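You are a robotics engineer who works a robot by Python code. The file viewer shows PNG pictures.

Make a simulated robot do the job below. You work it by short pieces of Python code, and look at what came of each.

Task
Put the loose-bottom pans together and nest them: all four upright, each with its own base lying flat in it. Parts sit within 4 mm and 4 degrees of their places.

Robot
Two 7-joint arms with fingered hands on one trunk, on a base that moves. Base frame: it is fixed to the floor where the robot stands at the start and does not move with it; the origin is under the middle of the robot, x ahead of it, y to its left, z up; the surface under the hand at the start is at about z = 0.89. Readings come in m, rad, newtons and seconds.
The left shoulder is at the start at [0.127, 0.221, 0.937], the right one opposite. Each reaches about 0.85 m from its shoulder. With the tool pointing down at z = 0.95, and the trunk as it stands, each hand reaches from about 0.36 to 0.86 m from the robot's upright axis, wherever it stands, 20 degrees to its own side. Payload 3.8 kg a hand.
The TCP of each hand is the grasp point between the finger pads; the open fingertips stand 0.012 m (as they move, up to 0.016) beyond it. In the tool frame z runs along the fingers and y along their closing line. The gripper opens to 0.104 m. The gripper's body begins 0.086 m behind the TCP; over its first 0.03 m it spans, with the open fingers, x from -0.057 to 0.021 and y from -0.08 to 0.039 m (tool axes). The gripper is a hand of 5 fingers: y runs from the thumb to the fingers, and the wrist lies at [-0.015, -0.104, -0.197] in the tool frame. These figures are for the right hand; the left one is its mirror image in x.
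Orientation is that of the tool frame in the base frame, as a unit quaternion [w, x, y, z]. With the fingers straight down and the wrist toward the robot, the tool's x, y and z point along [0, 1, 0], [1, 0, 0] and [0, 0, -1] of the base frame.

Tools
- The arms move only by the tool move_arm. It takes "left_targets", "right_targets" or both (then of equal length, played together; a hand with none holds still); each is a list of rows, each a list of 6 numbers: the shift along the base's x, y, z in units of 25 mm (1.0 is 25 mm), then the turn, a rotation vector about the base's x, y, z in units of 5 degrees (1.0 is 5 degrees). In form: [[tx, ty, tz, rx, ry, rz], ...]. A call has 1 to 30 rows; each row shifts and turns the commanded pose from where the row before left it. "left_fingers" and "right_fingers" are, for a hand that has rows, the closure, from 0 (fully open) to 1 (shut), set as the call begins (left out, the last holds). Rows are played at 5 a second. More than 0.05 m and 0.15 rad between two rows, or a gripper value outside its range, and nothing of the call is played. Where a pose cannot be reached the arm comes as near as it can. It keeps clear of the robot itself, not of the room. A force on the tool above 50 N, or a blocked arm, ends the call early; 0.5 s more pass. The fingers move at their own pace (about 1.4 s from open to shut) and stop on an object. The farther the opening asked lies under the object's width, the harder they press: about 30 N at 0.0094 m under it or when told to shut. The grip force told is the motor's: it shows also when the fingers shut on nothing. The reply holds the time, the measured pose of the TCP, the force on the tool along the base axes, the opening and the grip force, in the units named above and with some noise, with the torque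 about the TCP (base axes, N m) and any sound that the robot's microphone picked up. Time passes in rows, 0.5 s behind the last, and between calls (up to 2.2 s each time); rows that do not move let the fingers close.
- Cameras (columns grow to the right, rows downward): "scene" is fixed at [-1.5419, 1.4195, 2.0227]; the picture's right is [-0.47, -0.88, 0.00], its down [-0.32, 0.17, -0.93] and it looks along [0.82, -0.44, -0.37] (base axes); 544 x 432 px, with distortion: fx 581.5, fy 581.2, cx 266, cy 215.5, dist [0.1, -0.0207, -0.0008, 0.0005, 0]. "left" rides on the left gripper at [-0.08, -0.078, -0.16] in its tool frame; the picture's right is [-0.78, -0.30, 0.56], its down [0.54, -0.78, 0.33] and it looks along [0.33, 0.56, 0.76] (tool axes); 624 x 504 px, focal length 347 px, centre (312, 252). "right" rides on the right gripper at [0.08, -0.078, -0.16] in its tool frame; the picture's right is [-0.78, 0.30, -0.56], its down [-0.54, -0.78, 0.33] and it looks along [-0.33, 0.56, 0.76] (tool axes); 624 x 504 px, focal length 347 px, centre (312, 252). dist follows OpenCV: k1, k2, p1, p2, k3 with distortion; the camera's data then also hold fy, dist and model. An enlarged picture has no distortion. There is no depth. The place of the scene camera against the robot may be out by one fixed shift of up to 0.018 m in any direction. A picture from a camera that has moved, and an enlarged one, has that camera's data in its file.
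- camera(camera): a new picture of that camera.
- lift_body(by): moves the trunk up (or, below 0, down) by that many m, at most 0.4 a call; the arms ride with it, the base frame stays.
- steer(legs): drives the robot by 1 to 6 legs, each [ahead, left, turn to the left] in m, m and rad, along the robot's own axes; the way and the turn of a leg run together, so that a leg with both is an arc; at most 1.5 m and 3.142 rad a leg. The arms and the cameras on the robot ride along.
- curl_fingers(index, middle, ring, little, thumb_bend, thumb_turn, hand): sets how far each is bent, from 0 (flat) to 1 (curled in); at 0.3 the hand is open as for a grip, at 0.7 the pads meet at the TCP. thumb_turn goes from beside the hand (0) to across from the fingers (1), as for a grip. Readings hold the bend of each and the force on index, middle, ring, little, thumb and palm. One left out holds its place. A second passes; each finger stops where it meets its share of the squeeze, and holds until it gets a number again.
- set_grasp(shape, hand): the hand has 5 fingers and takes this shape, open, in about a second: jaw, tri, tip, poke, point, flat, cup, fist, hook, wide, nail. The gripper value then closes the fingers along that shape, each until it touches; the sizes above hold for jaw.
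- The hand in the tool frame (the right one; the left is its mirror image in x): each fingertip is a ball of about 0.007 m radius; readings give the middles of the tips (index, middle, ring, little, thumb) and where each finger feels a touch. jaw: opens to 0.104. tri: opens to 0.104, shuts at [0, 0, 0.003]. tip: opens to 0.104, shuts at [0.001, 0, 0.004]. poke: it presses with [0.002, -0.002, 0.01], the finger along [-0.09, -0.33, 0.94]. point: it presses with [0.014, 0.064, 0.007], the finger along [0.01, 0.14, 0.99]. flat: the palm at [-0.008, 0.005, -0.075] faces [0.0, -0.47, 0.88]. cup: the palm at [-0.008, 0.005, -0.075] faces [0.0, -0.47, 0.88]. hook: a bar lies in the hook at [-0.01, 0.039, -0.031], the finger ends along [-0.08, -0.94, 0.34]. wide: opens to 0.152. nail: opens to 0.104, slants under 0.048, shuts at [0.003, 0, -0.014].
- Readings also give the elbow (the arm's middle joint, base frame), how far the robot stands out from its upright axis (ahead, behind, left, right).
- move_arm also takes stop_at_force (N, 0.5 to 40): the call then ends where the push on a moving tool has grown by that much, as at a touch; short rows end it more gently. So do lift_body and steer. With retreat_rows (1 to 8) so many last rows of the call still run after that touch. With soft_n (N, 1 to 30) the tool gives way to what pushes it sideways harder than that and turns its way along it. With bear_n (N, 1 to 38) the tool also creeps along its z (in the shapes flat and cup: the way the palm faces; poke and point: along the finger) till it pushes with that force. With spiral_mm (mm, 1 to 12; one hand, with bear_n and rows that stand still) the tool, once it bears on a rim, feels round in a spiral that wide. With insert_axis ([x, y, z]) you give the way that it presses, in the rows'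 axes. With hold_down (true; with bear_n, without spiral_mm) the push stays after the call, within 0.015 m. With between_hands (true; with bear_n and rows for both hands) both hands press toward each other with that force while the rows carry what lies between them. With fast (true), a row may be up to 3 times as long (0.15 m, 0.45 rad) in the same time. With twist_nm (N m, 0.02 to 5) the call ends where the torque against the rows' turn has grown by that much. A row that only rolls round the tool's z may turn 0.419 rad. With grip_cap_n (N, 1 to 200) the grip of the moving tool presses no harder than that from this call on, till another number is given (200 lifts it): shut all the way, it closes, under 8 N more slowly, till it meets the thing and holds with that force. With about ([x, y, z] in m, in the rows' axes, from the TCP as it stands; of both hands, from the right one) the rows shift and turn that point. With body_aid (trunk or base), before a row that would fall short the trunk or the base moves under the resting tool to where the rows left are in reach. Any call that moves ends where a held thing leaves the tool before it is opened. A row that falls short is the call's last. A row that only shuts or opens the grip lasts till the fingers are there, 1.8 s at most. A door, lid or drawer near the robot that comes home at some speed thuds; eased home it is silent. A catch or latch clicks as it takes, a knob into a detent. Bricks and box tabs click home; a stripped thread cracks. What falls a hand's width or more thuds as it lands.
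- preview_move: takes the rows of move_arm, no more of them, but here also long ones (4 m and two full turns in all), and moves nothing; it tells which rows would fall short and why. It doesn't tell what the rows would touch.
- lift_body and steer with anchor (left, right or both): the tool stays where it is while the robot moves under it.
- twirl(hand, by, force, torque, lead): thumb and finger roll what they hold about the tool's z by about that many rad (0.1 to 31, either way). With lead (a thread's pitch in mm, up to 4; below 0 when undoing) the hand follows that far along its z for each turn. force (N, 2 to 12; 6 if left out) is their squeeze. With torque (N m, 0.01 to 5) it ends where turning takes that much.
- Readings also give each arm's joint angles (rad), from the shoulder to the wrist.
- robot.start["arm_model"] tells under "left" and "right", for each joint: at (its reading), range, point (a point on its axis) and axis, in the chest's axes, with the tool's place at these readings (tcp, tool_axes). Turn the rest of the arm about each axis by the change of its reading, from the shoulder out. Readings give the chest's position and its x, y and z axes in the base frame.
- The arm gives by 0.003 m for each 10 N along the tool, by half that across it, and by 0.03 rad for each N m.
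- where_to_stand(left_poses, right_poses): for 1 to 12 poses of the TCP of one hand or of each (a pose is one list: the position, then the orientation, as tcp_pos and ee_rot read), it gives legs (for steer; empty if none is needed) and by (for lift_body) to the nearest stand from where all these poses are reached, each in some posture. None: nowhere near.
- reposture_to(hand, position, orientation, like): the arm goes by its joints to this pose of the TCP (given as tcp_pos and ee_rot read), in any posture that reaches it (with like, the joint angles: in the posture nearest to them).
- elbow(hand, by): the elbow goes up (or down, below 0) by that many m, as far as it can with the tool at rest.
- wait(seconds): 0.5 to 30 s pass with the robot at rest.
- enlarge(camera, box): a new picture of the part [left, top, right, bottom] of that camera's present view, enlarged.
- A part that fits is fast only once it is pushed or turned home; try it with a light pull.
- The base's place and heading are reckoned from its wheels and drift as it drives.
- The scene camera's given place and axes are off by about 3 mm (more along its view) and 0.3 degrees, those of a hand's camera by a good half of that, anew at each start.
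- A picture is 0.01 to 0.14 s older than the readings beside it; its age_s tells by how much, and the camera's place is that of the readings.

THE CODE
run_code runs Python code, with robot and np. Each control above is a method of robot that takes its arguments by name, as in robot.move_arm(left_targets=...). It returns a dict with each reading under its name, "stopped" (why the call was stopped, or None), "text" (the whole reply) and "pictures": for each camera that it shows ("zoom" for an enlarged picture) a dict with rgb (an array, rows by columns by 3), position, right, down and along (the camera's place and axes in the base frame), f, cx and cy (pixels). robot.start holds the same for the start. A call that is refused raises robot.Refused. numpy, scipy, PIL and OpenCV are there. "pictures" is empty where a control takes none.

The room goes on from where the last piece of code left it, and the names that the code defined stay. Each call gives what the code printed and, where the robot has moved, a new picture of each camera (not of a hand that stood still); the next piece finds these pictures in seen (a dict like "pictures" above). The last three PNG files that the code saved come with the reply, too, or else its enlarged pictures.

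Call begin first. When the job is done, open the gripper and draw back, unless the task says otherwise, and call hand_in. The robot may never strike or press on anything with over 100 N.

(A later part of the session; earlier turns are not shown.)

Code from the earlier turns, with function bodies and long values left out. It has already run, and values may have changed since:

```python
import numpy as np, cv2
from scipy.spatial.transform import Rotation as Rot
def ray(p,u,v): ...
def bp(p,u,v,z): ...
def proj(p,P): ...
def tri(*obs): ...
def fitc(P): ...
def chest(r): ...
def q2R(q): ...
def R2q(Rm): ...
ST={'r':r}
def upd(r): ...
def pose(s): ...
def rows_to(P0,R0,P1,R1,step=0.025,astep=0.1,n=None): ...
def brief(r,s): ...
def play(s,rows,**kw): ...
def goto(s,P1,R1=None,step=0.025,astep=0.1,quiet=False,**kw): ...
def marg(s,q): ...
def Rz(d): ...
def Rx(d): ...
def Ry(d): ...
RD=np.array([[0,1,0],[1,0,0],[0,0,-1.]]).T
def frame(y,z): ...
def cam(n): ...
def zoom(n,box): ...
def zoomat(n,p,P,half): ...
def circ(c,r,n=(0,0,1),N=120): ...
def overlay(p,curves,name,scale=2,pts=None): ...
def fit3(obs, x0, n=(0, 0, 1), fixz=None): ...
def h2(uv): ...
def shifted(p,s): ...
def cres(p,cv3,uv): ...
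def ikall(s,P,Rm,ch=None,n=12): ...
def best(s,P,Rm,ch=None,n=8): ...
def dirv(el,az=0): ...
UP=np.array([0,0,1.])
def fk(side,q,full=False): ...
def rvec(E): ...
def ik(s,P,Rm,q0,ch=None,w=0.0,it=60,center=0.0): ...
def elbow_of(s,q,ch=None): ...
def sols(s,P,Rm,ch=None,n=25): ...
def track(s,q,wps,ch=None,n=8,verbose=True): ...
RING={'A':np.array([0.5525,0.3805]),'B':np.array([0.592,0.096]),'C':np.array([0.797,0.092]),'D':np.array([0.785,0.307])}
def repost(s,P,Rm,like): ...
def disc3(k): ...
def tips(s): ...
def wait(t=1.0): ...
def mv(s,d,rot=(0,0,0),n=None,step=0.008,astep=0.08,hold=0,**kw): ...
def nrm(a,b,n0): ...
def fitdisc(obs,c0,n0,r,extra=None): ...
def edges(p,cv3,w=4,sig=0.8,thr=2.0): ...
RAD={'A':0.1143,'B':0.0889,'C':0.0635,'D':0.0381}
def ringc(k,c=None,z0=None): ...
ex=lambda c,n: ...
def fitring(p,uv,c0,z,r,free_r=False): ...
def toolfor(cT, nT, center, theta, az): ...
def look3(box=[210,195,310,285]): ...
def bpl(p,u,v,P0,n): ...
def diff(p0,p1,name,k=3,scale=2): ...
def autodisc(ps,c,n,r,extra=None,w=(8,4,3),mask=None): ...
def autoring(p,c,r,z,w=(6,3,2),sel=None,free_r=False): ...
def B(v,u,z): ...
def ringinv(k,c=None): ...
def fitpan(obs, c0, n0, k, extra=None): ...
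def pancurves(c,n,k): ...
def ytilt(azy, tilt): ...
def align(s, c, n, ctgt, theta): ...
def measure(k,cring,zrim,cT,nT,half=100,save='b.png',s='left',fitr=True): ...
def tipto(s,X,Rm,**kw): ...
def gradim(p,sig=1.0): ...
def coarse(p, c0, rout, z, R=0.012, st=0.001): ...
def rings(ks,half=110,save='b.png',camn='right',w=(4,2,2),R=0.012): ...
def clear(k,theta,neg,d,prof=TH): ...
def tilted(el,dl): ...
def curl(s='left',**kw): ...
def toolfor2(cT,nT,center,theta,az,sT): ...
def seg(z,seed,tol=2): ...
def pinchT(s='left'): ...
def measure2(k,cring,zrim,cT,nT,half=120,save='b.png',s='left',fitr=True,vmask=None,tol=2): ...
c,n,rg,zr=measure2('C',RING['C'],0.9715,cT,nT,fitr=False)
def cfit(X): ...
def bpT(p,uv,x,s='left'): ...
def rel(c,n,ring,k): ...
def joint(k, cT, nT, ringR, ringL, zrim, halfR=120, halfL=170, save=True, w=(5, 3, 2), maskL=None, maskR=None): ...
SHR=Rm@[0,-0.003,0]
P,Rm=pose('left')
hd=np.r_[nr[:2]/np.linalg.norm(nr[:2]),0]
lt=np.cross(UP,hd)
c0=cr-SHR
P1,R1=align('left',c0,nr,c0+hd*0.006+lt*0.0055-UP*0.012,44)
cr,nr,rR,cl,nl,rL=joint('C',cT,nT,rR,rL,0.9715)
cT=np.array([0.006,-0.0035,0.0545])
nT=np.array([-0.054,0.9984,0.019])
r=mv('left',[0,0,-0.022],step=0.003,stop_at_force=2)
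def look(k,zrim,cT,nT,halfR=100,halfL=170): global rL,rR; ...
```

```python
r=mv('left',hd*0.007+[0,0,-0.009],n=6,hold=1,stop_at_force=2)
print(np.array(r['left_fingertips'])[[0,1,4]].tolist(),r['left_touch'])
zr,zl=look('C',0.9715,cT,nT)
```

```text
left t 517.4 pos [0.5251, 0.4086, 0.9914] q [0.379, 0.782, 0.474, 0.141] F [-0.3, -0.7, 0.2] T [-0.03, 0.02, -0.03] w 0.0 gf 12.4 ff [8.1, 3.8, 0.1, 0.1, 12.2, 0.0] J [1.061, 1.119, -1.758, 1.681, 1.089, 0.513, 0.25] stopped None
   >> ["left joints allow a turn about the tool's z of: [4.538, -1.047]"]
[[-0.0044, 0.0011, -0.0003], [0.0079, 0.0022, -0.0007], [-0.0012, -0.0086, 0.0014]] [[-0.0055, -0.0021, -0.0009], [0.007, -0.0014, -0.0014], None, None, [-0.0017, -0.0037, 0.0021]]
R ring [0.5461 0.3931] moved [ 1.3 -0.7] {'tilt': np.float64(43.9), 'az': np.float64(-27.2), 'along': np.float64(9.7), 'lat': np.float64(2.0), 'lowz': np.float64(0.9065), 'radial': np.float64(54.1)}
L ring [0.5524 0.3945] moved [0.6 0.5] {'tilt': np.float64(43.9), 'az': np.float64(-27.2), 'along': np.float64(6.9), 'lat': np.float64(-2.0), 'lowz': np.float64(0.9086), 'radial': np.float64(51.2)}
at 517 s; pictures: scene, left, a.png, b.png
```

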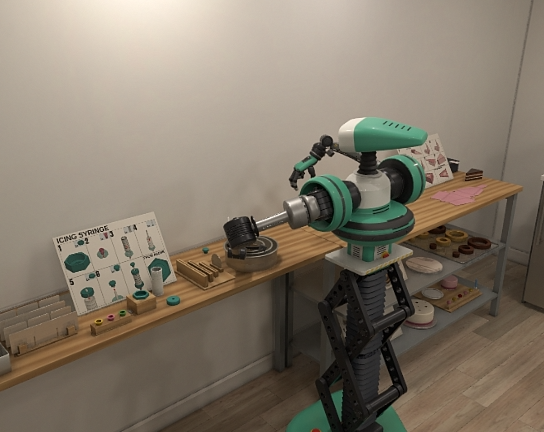

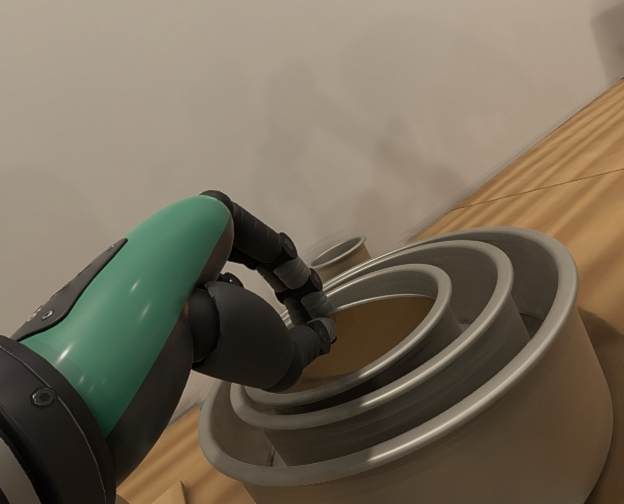

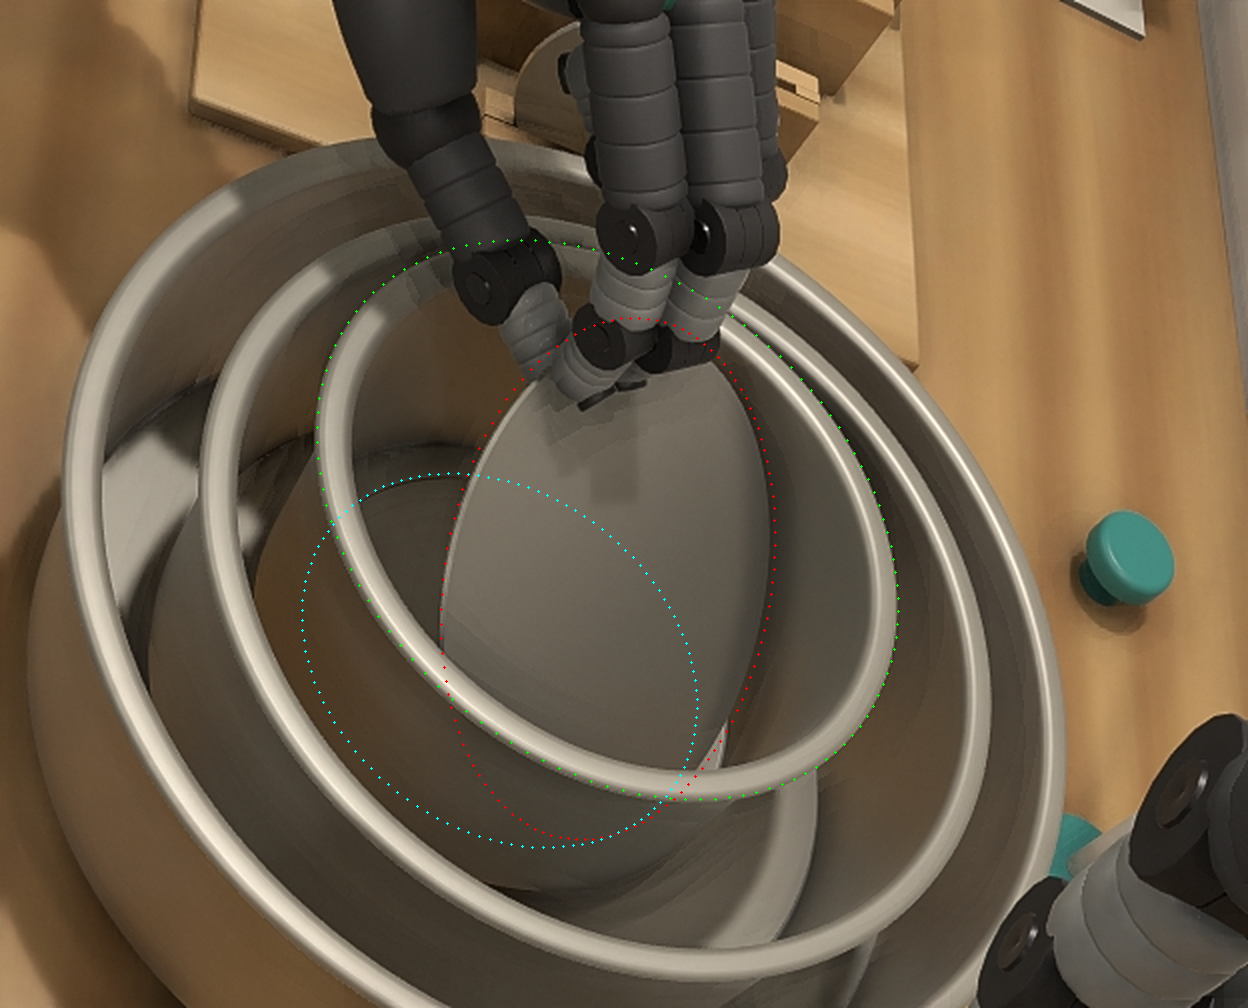

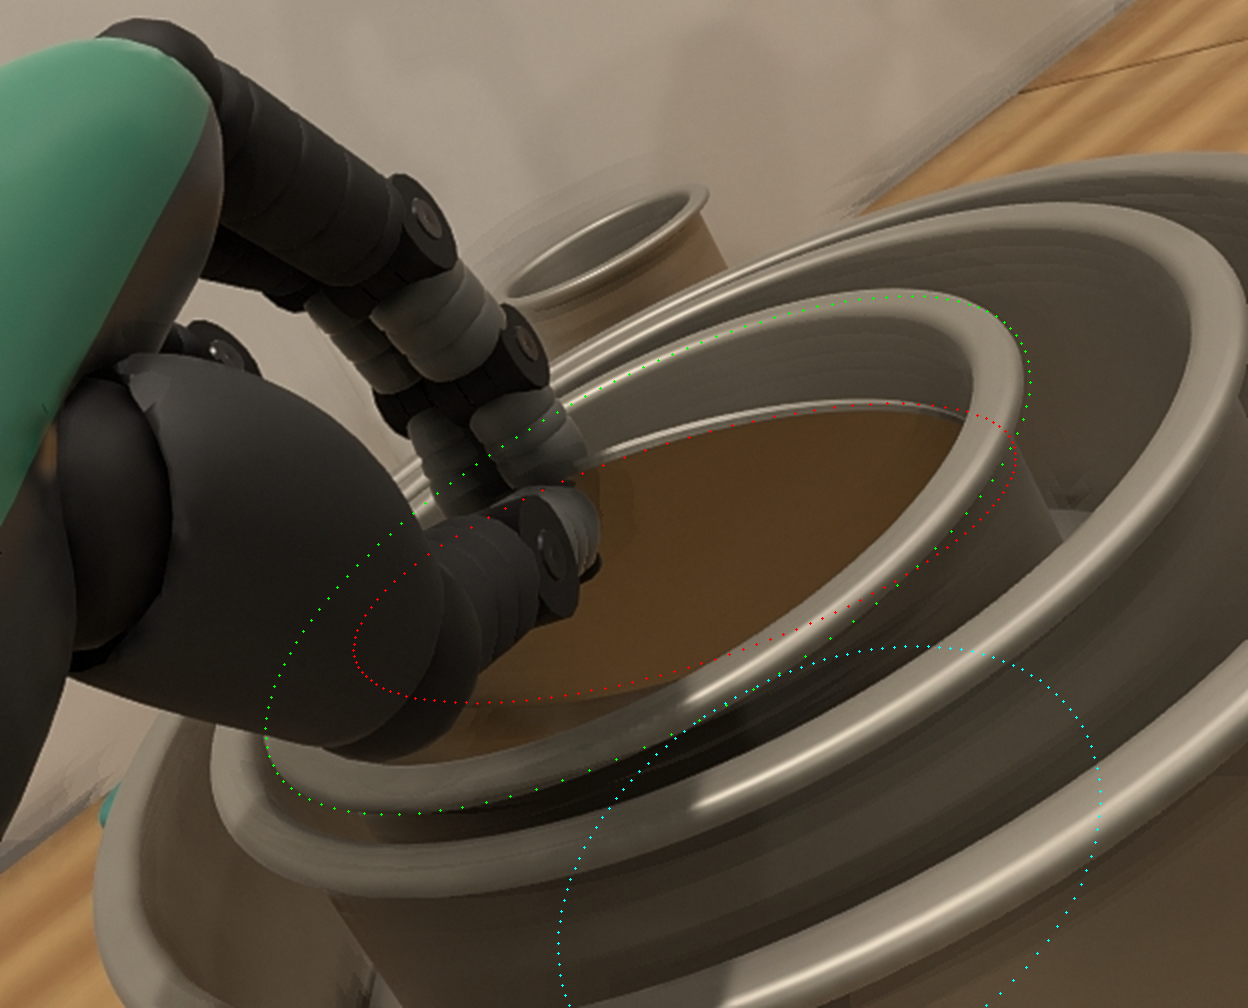

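```python
r=mv('left',hd*0.001+[0,0,-0.003],rot=-lt*1.2,n=3)
r=mv('left',hd*0.001+[0,0,-0.010],step=0.001,stop_at_force=1.5)
r=wait(0.6);print(r['left_mean force'],r['left_finger forces'],np.array(r['left_fingertips'])[[0,1,4]].tolist(),r['left_touch'])
zr,zl=look('C',0.9715,cT,nT)
```

```text
left t 518.5 pos [0.527, 0.4095, 0.9889] q [0.389, 0.779, 0.469, 0.148] F [-1.1, 0.1, 0.2] T [0.05, 0.06, -0.02] w 0.0 gf 12.3 ff [8.1, 3.6, 0.0, 0.1, 12.0, 0.1] J [1.044, 1.107, -1.754, 1.658, 1.087, 0.552, 0.239] stopped None
   >> ["left joints allow a turn about the tool's z of: [4.538, -1.047]"]
left t 521.2 pos [0.5279, 0.4083, 0.9822] q [0.387, 0.779, 0.47, 0.147] F [-0.5, -0.3, -1.0] T [-0.01, 0.03, -0.04] w 0.0 gf 11.9 ff [8.5, 3.9, 0.1, 0.0, 12.3, 0.1] J [1.03, 1.091, -1.754, 1.635, 1.082, 0.564, 0.239] stopped stopped in row 11 (left hand): the force on the tool changed by as much as was asked; the commanded pose now lies on the row's line, as far along as the tool got
   >> ["left joints allow a turn about the tool's z of: [4.538, -1.222]", "stopped in row 11 (left hand): the force on the tool changed by as much as was asked; the commanded pose now lies on the row's line, as far along as the tool got"]
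[-0.1, 0.12, -0.99] [8.4, 3.9, 0.1, 0.0, 12.4, 0.1] [[-0.0052, 0.0022, -0.0006], [0.0079, 0.0022, -0.0007], [-0.0012, -0.0086, 0.0014]] [[-0.0043, -0.002, -0.0016], [0.0072, -0.0016, -0.0008], None, None, [-0.0004, -0.0034, 0.0017]]
R ring [0.5444 0.3933] moved [-1.6  0.2] {'tilt': np.float64(42.5), 'az': np.float64(-27.5), 'along': np.float64(15.0), 'lat': np.float64(3.8), 'lowz': np.float64(0.8995), 'radial': np.float64(60.5)}
L ring [0.5548 0.3927] moved [ 2.5 -1.8] {'tilt': np.float64(42.5), 'az': np.float64(-27.5), 'along': np.float64(7.6), 'lat': np.float64(-0.3), 'lowz': np.float64(0.9016), 'radial': np.float64(53.0)}
at 522 s; pictures: scene, left, a.png, b.png
```

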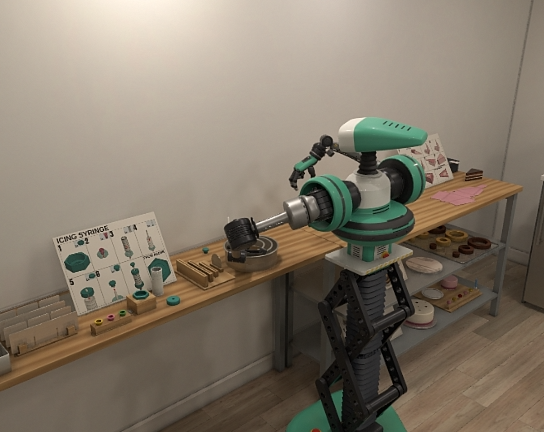

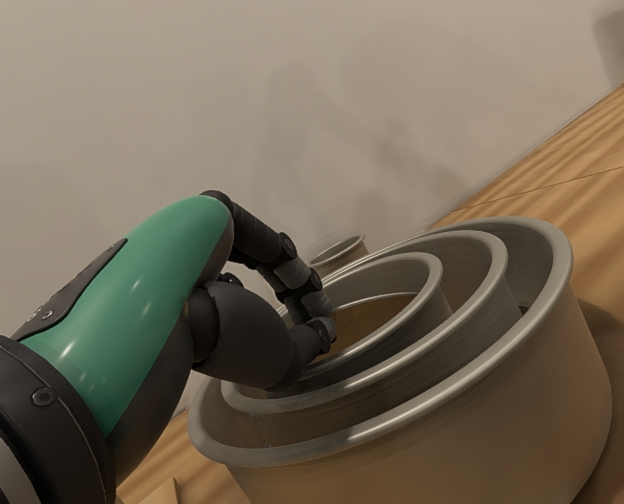

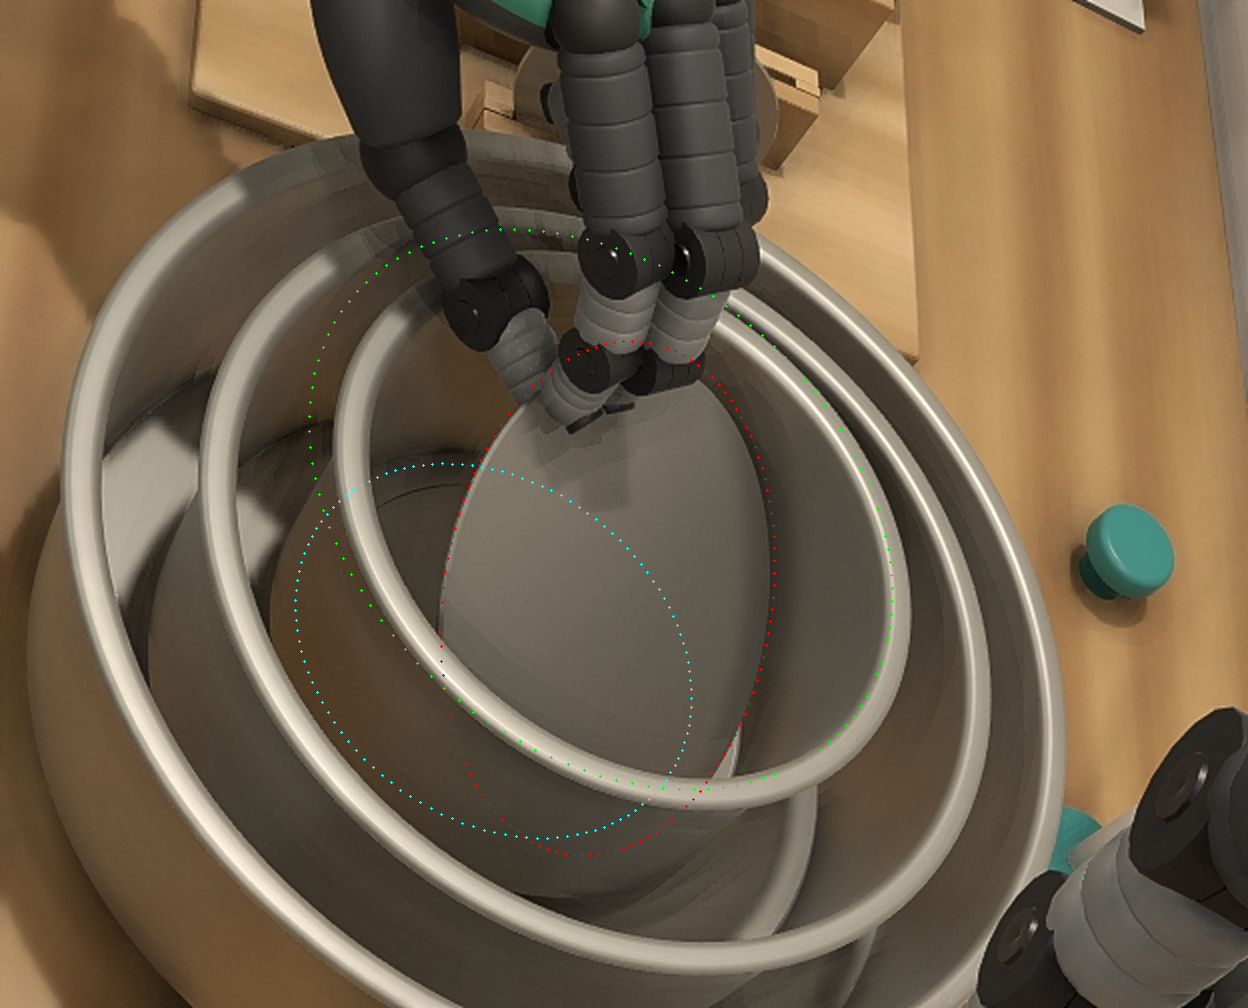

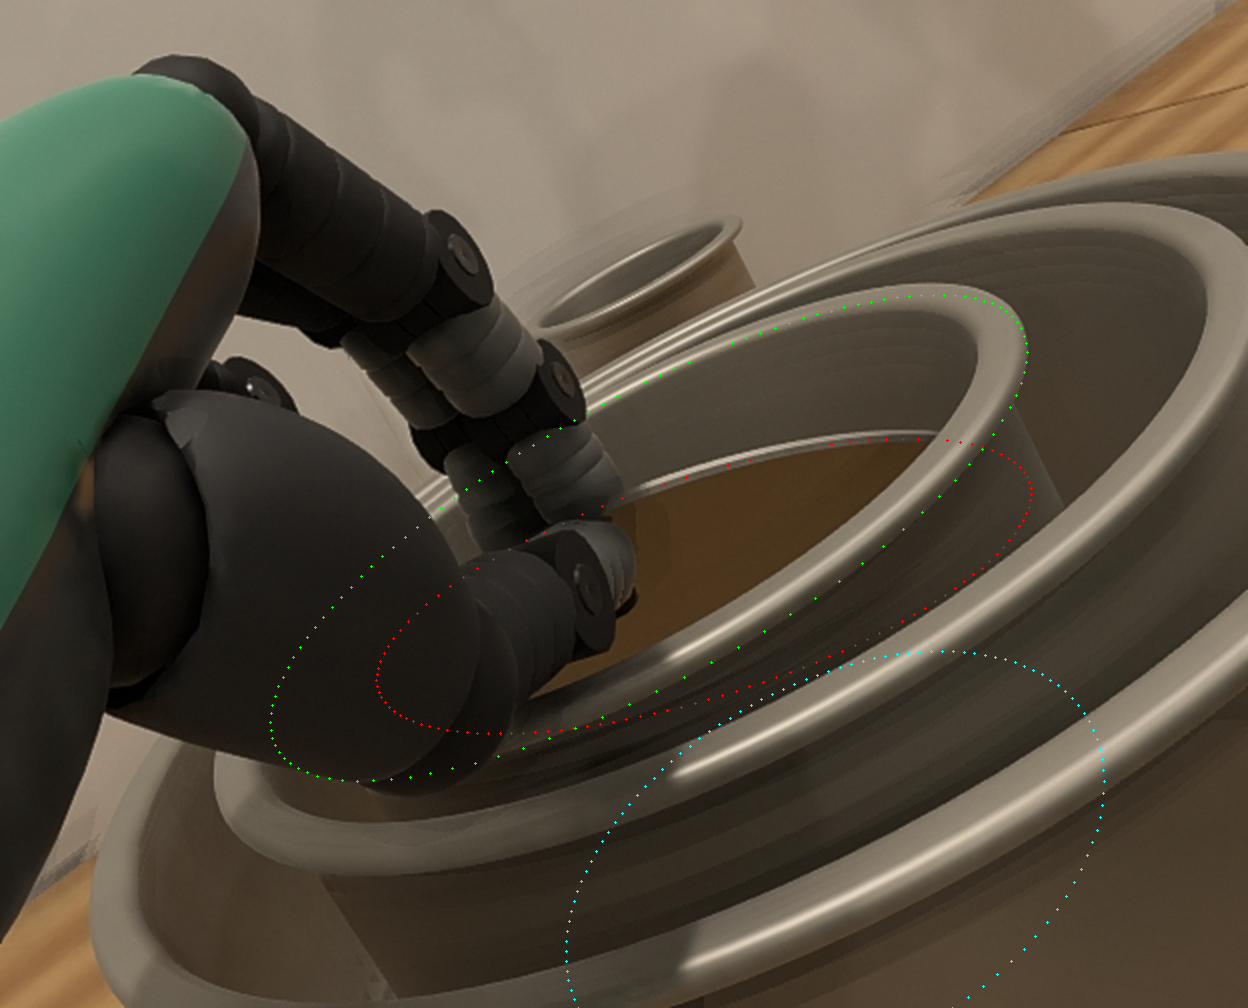

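```python
def step(d,rot=(0,0,0),s='left',hold=4):
    r=play(s,[list(map(float,np.r_[np.array(d)/0.025,np.array(rot)/5]))]+[[0]*6]*hold)
    print(r[s+'_tcp_pos'],'meanF',r[s+'_mean force'],'ff',r[s+'_finger forces'],r['stopped']);return r
r=wait(1.0);f0=np.array(r['left_mean force']);print(f0)
for i in range(5):
    r=step([0,0,-0.001])
    if r['left_mean force'][2]-f0[2]>1.0:break
o,z=rings('ABC',R=0.008,save=None);RING.update(o);rR=o['C']
zr,zl=look('C',0.9715,cT,nT)
```

```text
[-0.03  0.04 -0.57]
[0.5271, 0.409, 0.9814] meanF [0.28, 0.42, 1.31] ff [8.6, 4.2, 0.0, 0.0, 14.8, 0.0] None
right A [0.5539 0.3786] res 0.16 95 off mm [0. 0.]
right B [0.5532 0.3795] res 0.24 105 off mm [-0.7  0.9]
right C [0.5507 0.391 ] res 0.14 75 off mm [-3.2 12.4]
R ring [0.5507 0.3914] moved [0.  0.4] {'tilt': np.float64(42.6), 'az': np.float64(-27.5), 'along': np.float64(7.3), 'lat': np.float64(2.8), 'lowz': np.float64(0.8984), 'radial': np.float64(52.7)}
L ring [0.5554 0.3944] moved [0.5 1.7] {'tilt': np.float64(42.6), 'az': np.float64(-27.5), 'along': np.float64(6.7), 'lat': np.float64(-1.8), 'lowz': np.float64(0.9005), 'radial': np.float64(52.0)}
at 524 s; pictures: scene, a.png, b.png
```

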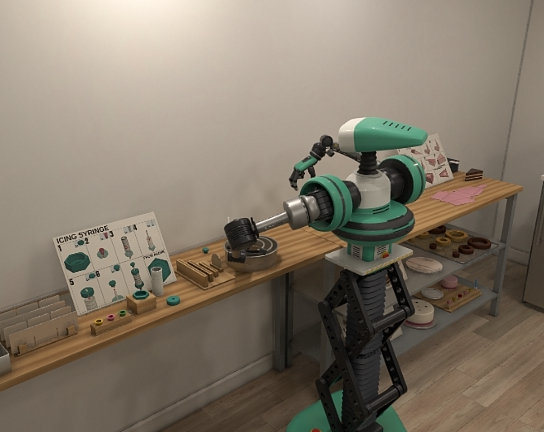

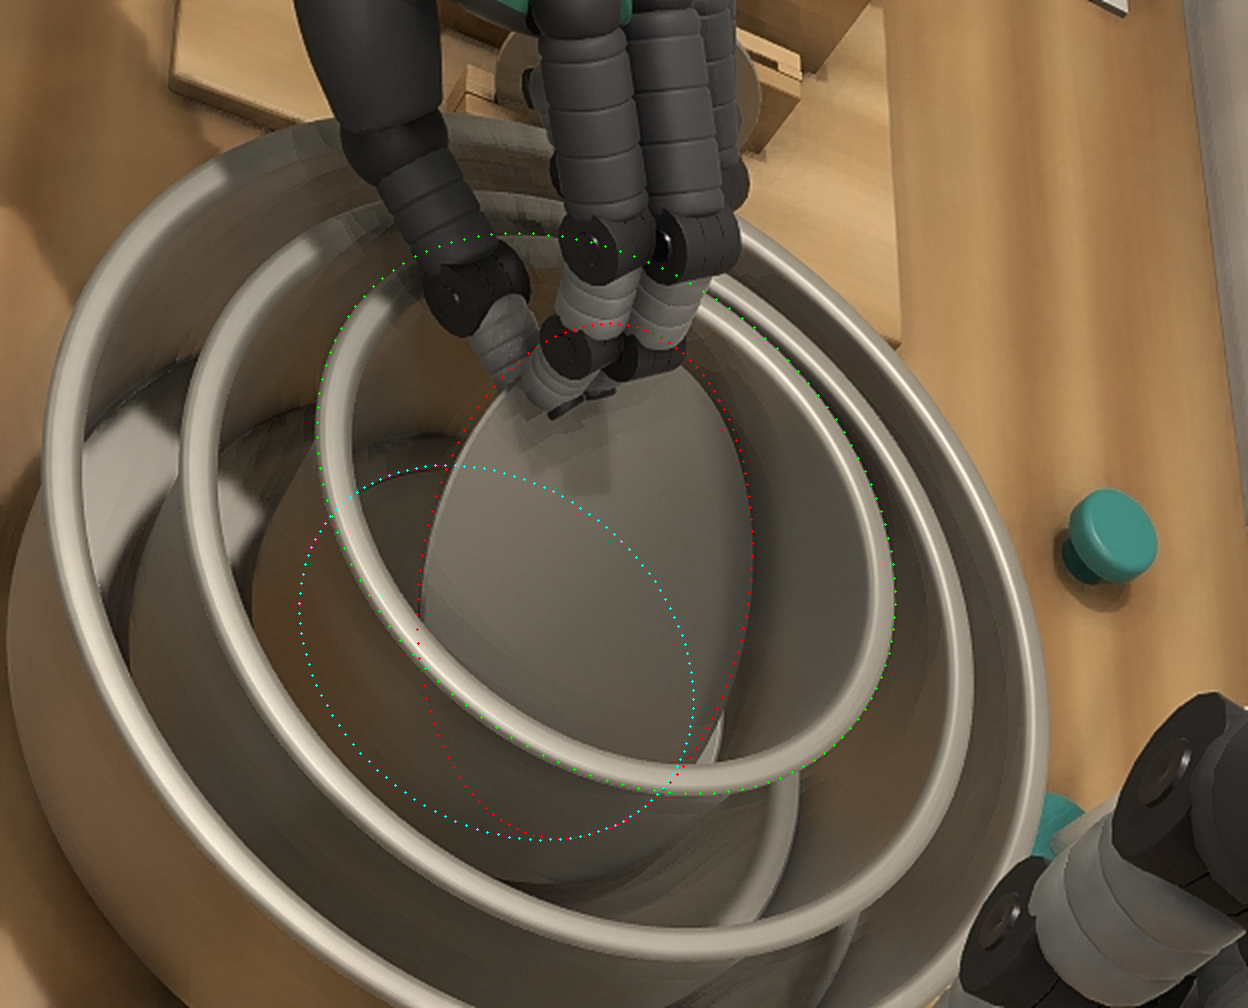

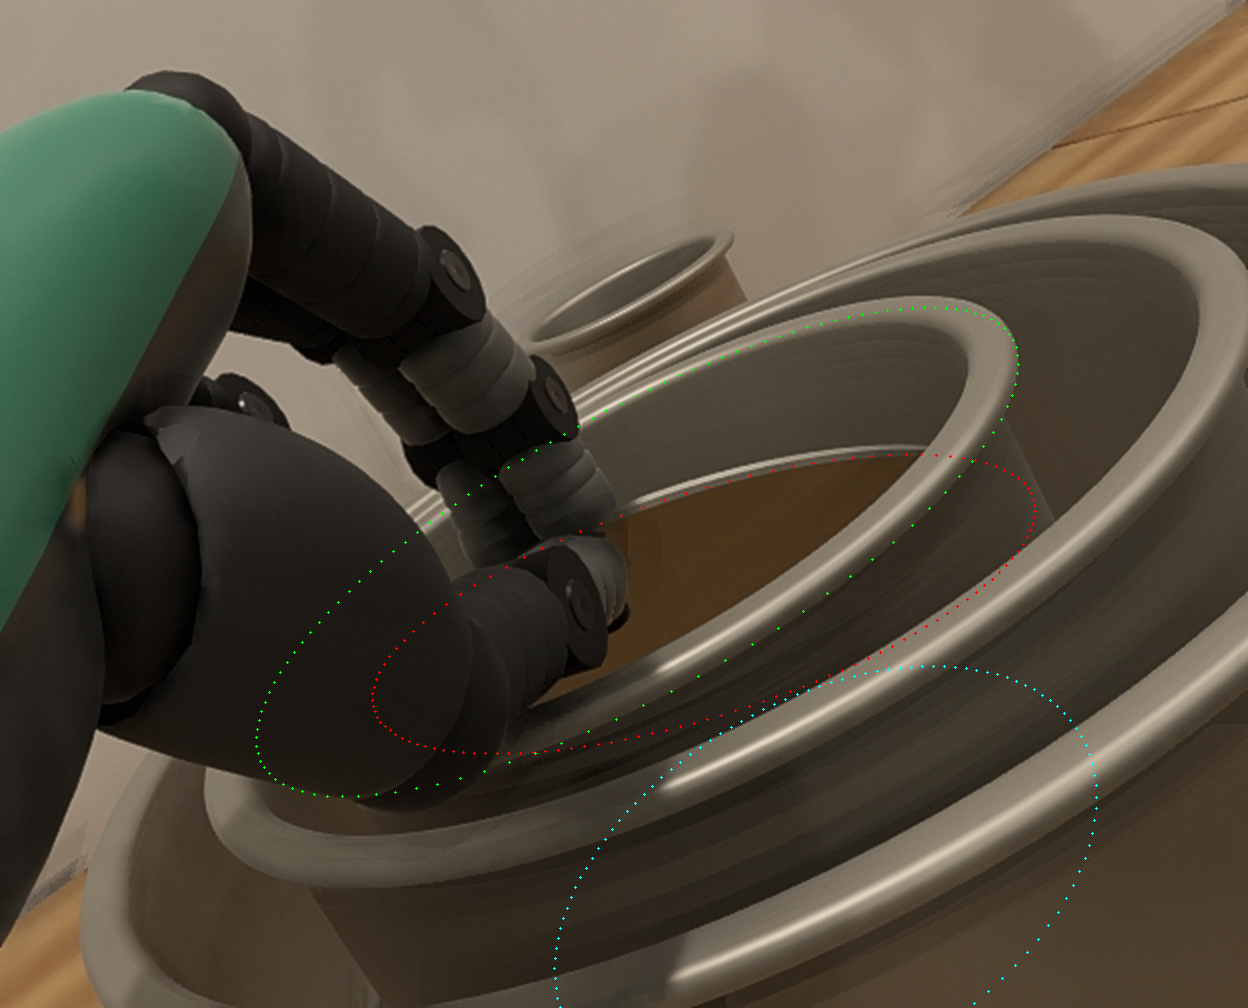

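```python
r=step([0,0,0.0005])
PR0,RR0=pose('right')
q=np.array(ST['r']['right_joint angles'])
PR1=np.array([0.52,0.25,1.2]);RR1=Rz(80)@RD
print(RR0,Rz(78)@RD)
q2,w=track('right',q,[(PR1,RR1)])
if w>0.02:
    r=goto('right',PR1,RR1,step=0.012)
    print(r['left_tcp_pos'],r['left_ft_force'],r['left_finger forces'])
    pr=cam('right');print(pr['position'])
    low=np.r_[rR,0.899]+hd*0.053
    z=zoomat('right',pr,low,52);overlay(z,[],'a.png')
    overlay(pr,[low[None]],'b.png')
```

```text
[0.5271, 0.4091, 0.9813] meanF [0.25, 0.56, 1.98] ff [8.7, 4.3, 0.1, 0.0, 15.2, 0.0] None
[[-0.9779  0.2089  0.0044]
 [ 0.2089  0.9779  0.0036]
 [-0.0036  0.0044 -1.    ]] [[-0.9781  0.2079  0.    ]
 [ 0.2079  0.9781  0.    ]
 [ 0.      0.     -1.    ]]
    [ 1.1   0.37 -0.75  1.7  -1.9   1.56  2.97] marg 0.03 err 0.0001 jump 0.14 elb [ 0.3895 -0.0988  1.2153]
right t 528.3 pos [0.5186, 0.2514, 1.1995] q [0.001, 0.088, 0.996, -0.001] F [0.0, 0.1, -0.5] T [0.03, -0.02, 0.01] w 0.052 gf 0.0 ff [0.0, 0.0, 0.1, 0.0, 0.0, 0.0] J [1.204, 0.454, -0.888, 1.7, -1.798, 1.456, 3.009] stopped None
   >> ["right joints allow a turn about the tool's z of: [0.0, -1.745]"]
   err mm [-1.4  1.4 -0.5] deg [-0.1242 -0.1042 -0.0983]
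[0.527, 0.409, 0.9813] [-0.8, 0.6, 1.6] [8.7, 4.2, 0.0, 0.0, 14.5, 0.0]
[0.4272 0.1909 1.3596]
at 528 s; pictures: scene, right, a.png, b.png
```

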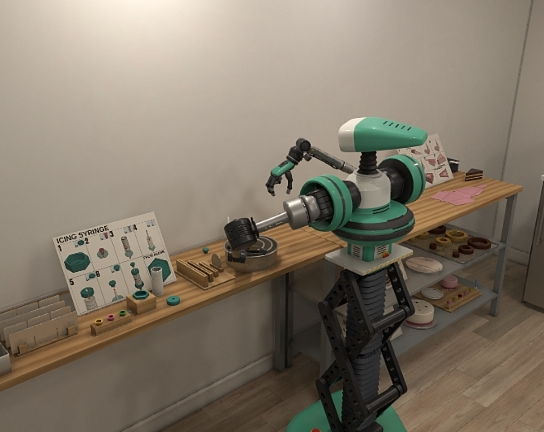

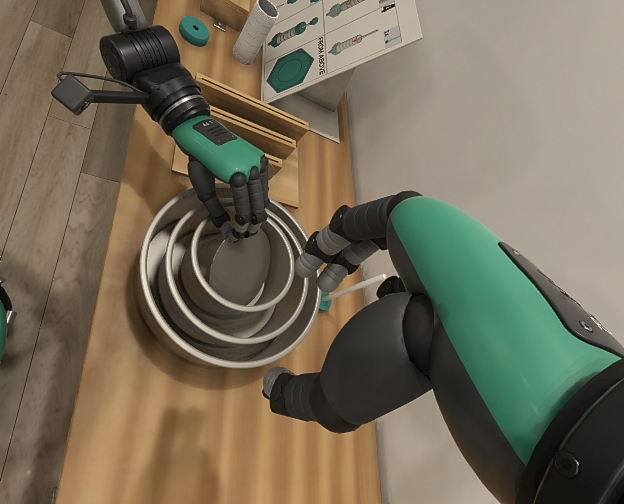

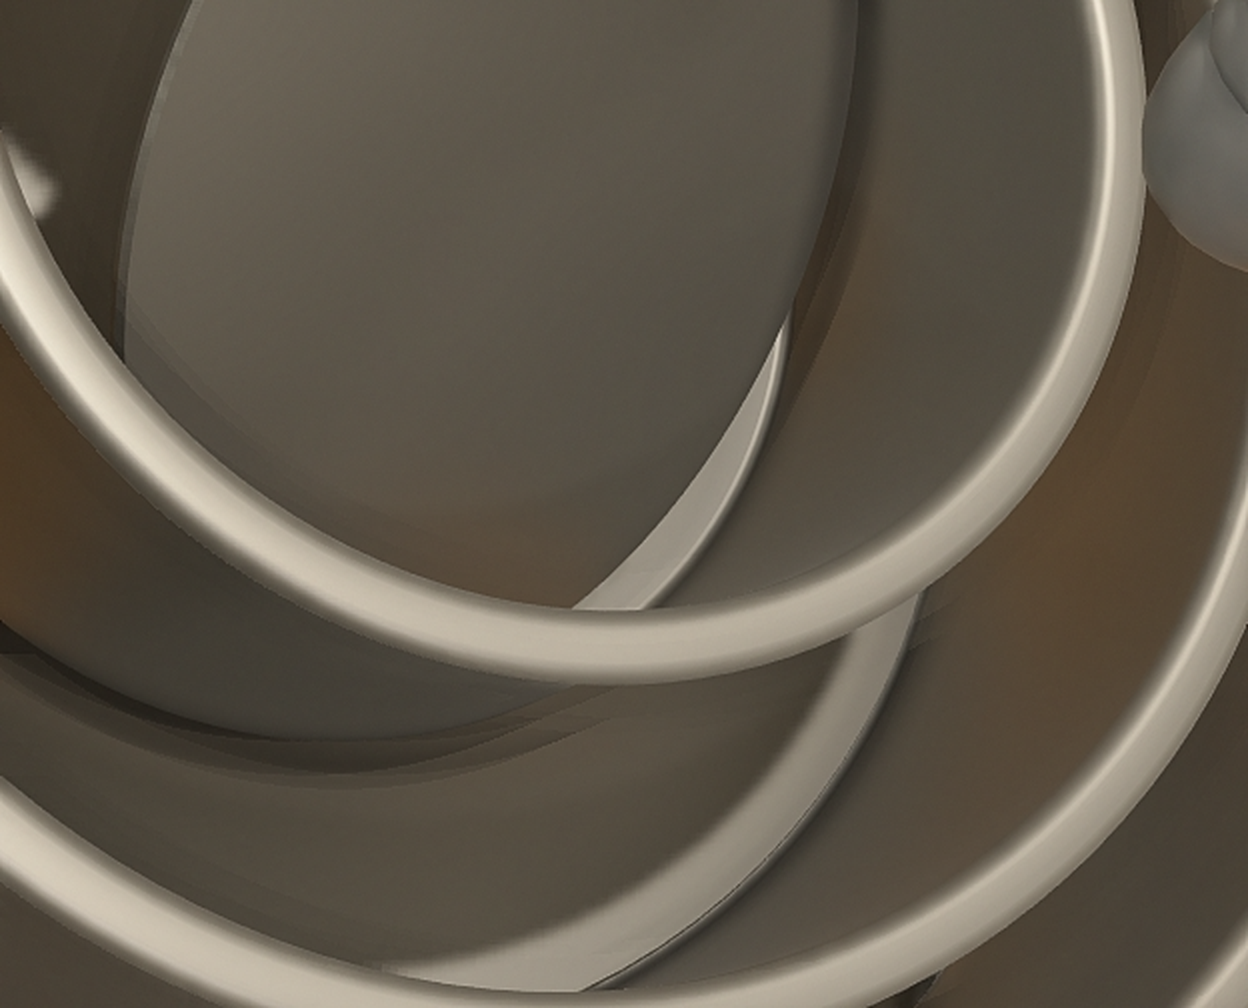

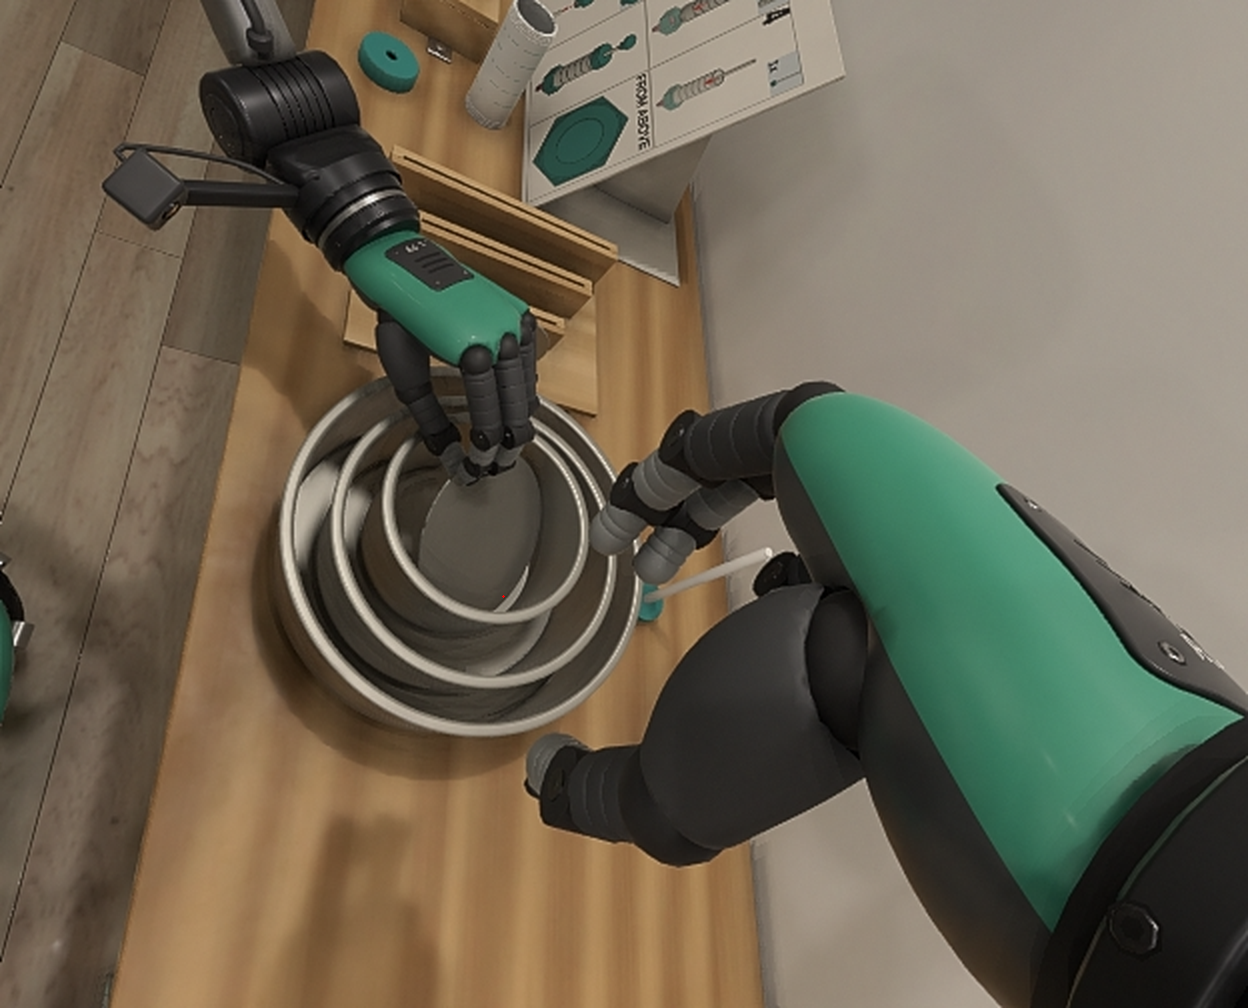

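```python
P,Rm=pose('left');pin=P+Rm@pinchT()
dR=Rot.from_rotvec(lt*np.radians(7)).as_matrix()
r=goto('left',pin+dR@(P-pin)+[0,0,-0.001],dR@Rm,step=0.002,astep=0.02)
r=step([0,0,0]);r=step([0,0,-0.001]);r=step([0,0,-0.001])
pr=cam('right');z=zoomat('right',pr,np.r_[rR,0.94],65);overlay(z,[],'a.png')
```

```text
left t 530.0 pos [0.5277, 0.4082, 0.9796] q [0.341, 0.796, 0.486, 0.119] F [0.2, -0.2, -0.4] T [0.01, -0.02, -0.01] w 0.0 gf 12.7 ff [8.2, 4.6, 0.0, 0.0, 12.4, 0.0] J [1.084, 1.112, -1.758, 1.688, 1.084, 0.398, 0.269] stopped None
   >> ["left joints allow a turn about the tool's z of: [4.712, -0.175]"]
   err mm [ 0.463  -0.6786 -0.4589] deg [-0.1629 -0.1612  0.0111]
[0.5276, 0.4085, 0.9796] meanF [0.23, 0.09, -0.09] ff [8.3, 4.6, 0.0, 0.0, 12.4, 0.0] None
[0.5265, 0.4079, 0.9787] meanF [-0.61, 0.28, 0.57] ff [8.1, 4.7, 0.1, 0.0, 12.7, 0.0] None
[0.5265, 0.408, 0.9785] meanF [-0.86, 0.12, 0.47] ff [8.1, 4.9, 0.0, 0.0, 12.6, 0.0] None
at 533 s; pictures: scene, left, a.png
```

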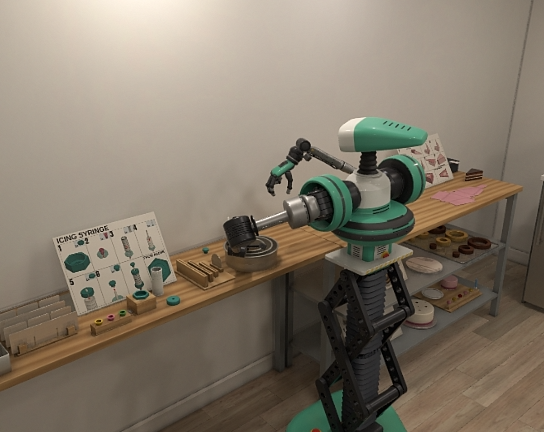

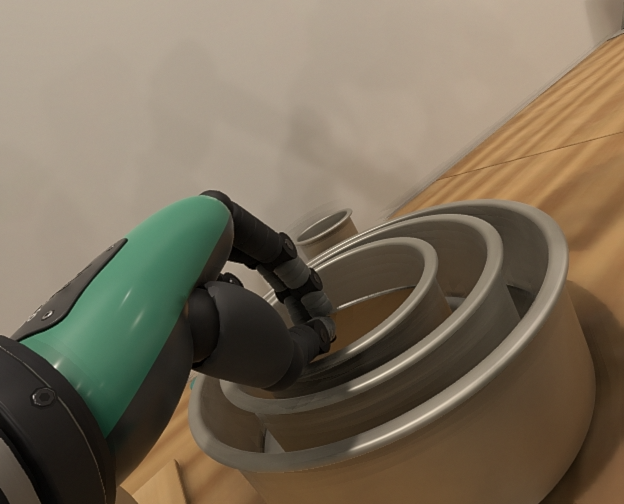

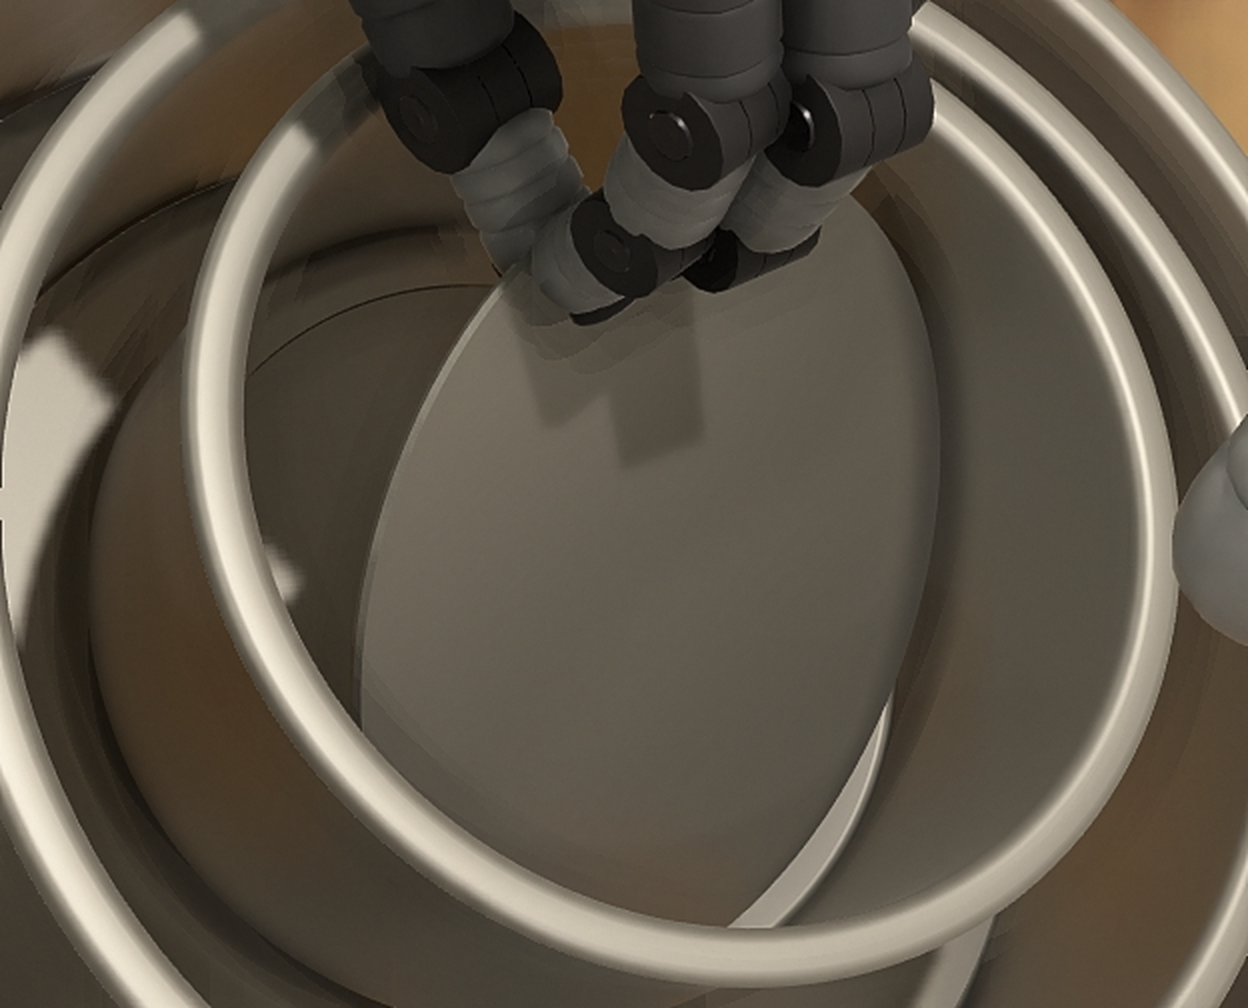

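```python
r=curl(index=0.55,middle=0.55)
pr=cam('right');z=zoomat('right',pr,np.r_[rR,0.94],65);overlay(z,[],'a.png')
r=mv('left',-hd*0.009+[0,0,0.003],step=0.002)
print([l for l in r['text'].split('\n') if 'sound' in l or 'heard' in l])
pr=cam('right');z=zoomat('right',pr,np.r_[rR,0.94],65);overlay(z,[],'b.png')
```

```text
bend [0.61, 0.53, 0.95, 0.96, 0.65, 1.0] ff [0.1, 0.1, 0.0, 0.0, 2.9, 0.0] F [0.7, -0.9, 3.0] stop None
[[-0.0055, 0.0224, 0.0012], [0.0042, 0.0296, 0.0029], [-0.0006, -0.0069, 0.0004]]
left t 535.8 pos [0.5195, 0.4116, 0.9798] q [0.339, 0.796, 0.487, 0.119] F [1.3, -0.1, 1.9] T [0.01, 0.04, 0.0] w 0.0145 gf 0.7 ff [0.0, 0.0, 0.0, 0.0, 1.2, 0.0] J [1.08, 1.138, -1.761, 1.709, 1.073, 0.401, 0.272] stopped None
   >> ["left joints allow a turn about the tool's z of: [4.712, -0.175]"]
[]
at 536 s; pictures: scene, left, a.png, b.png
```

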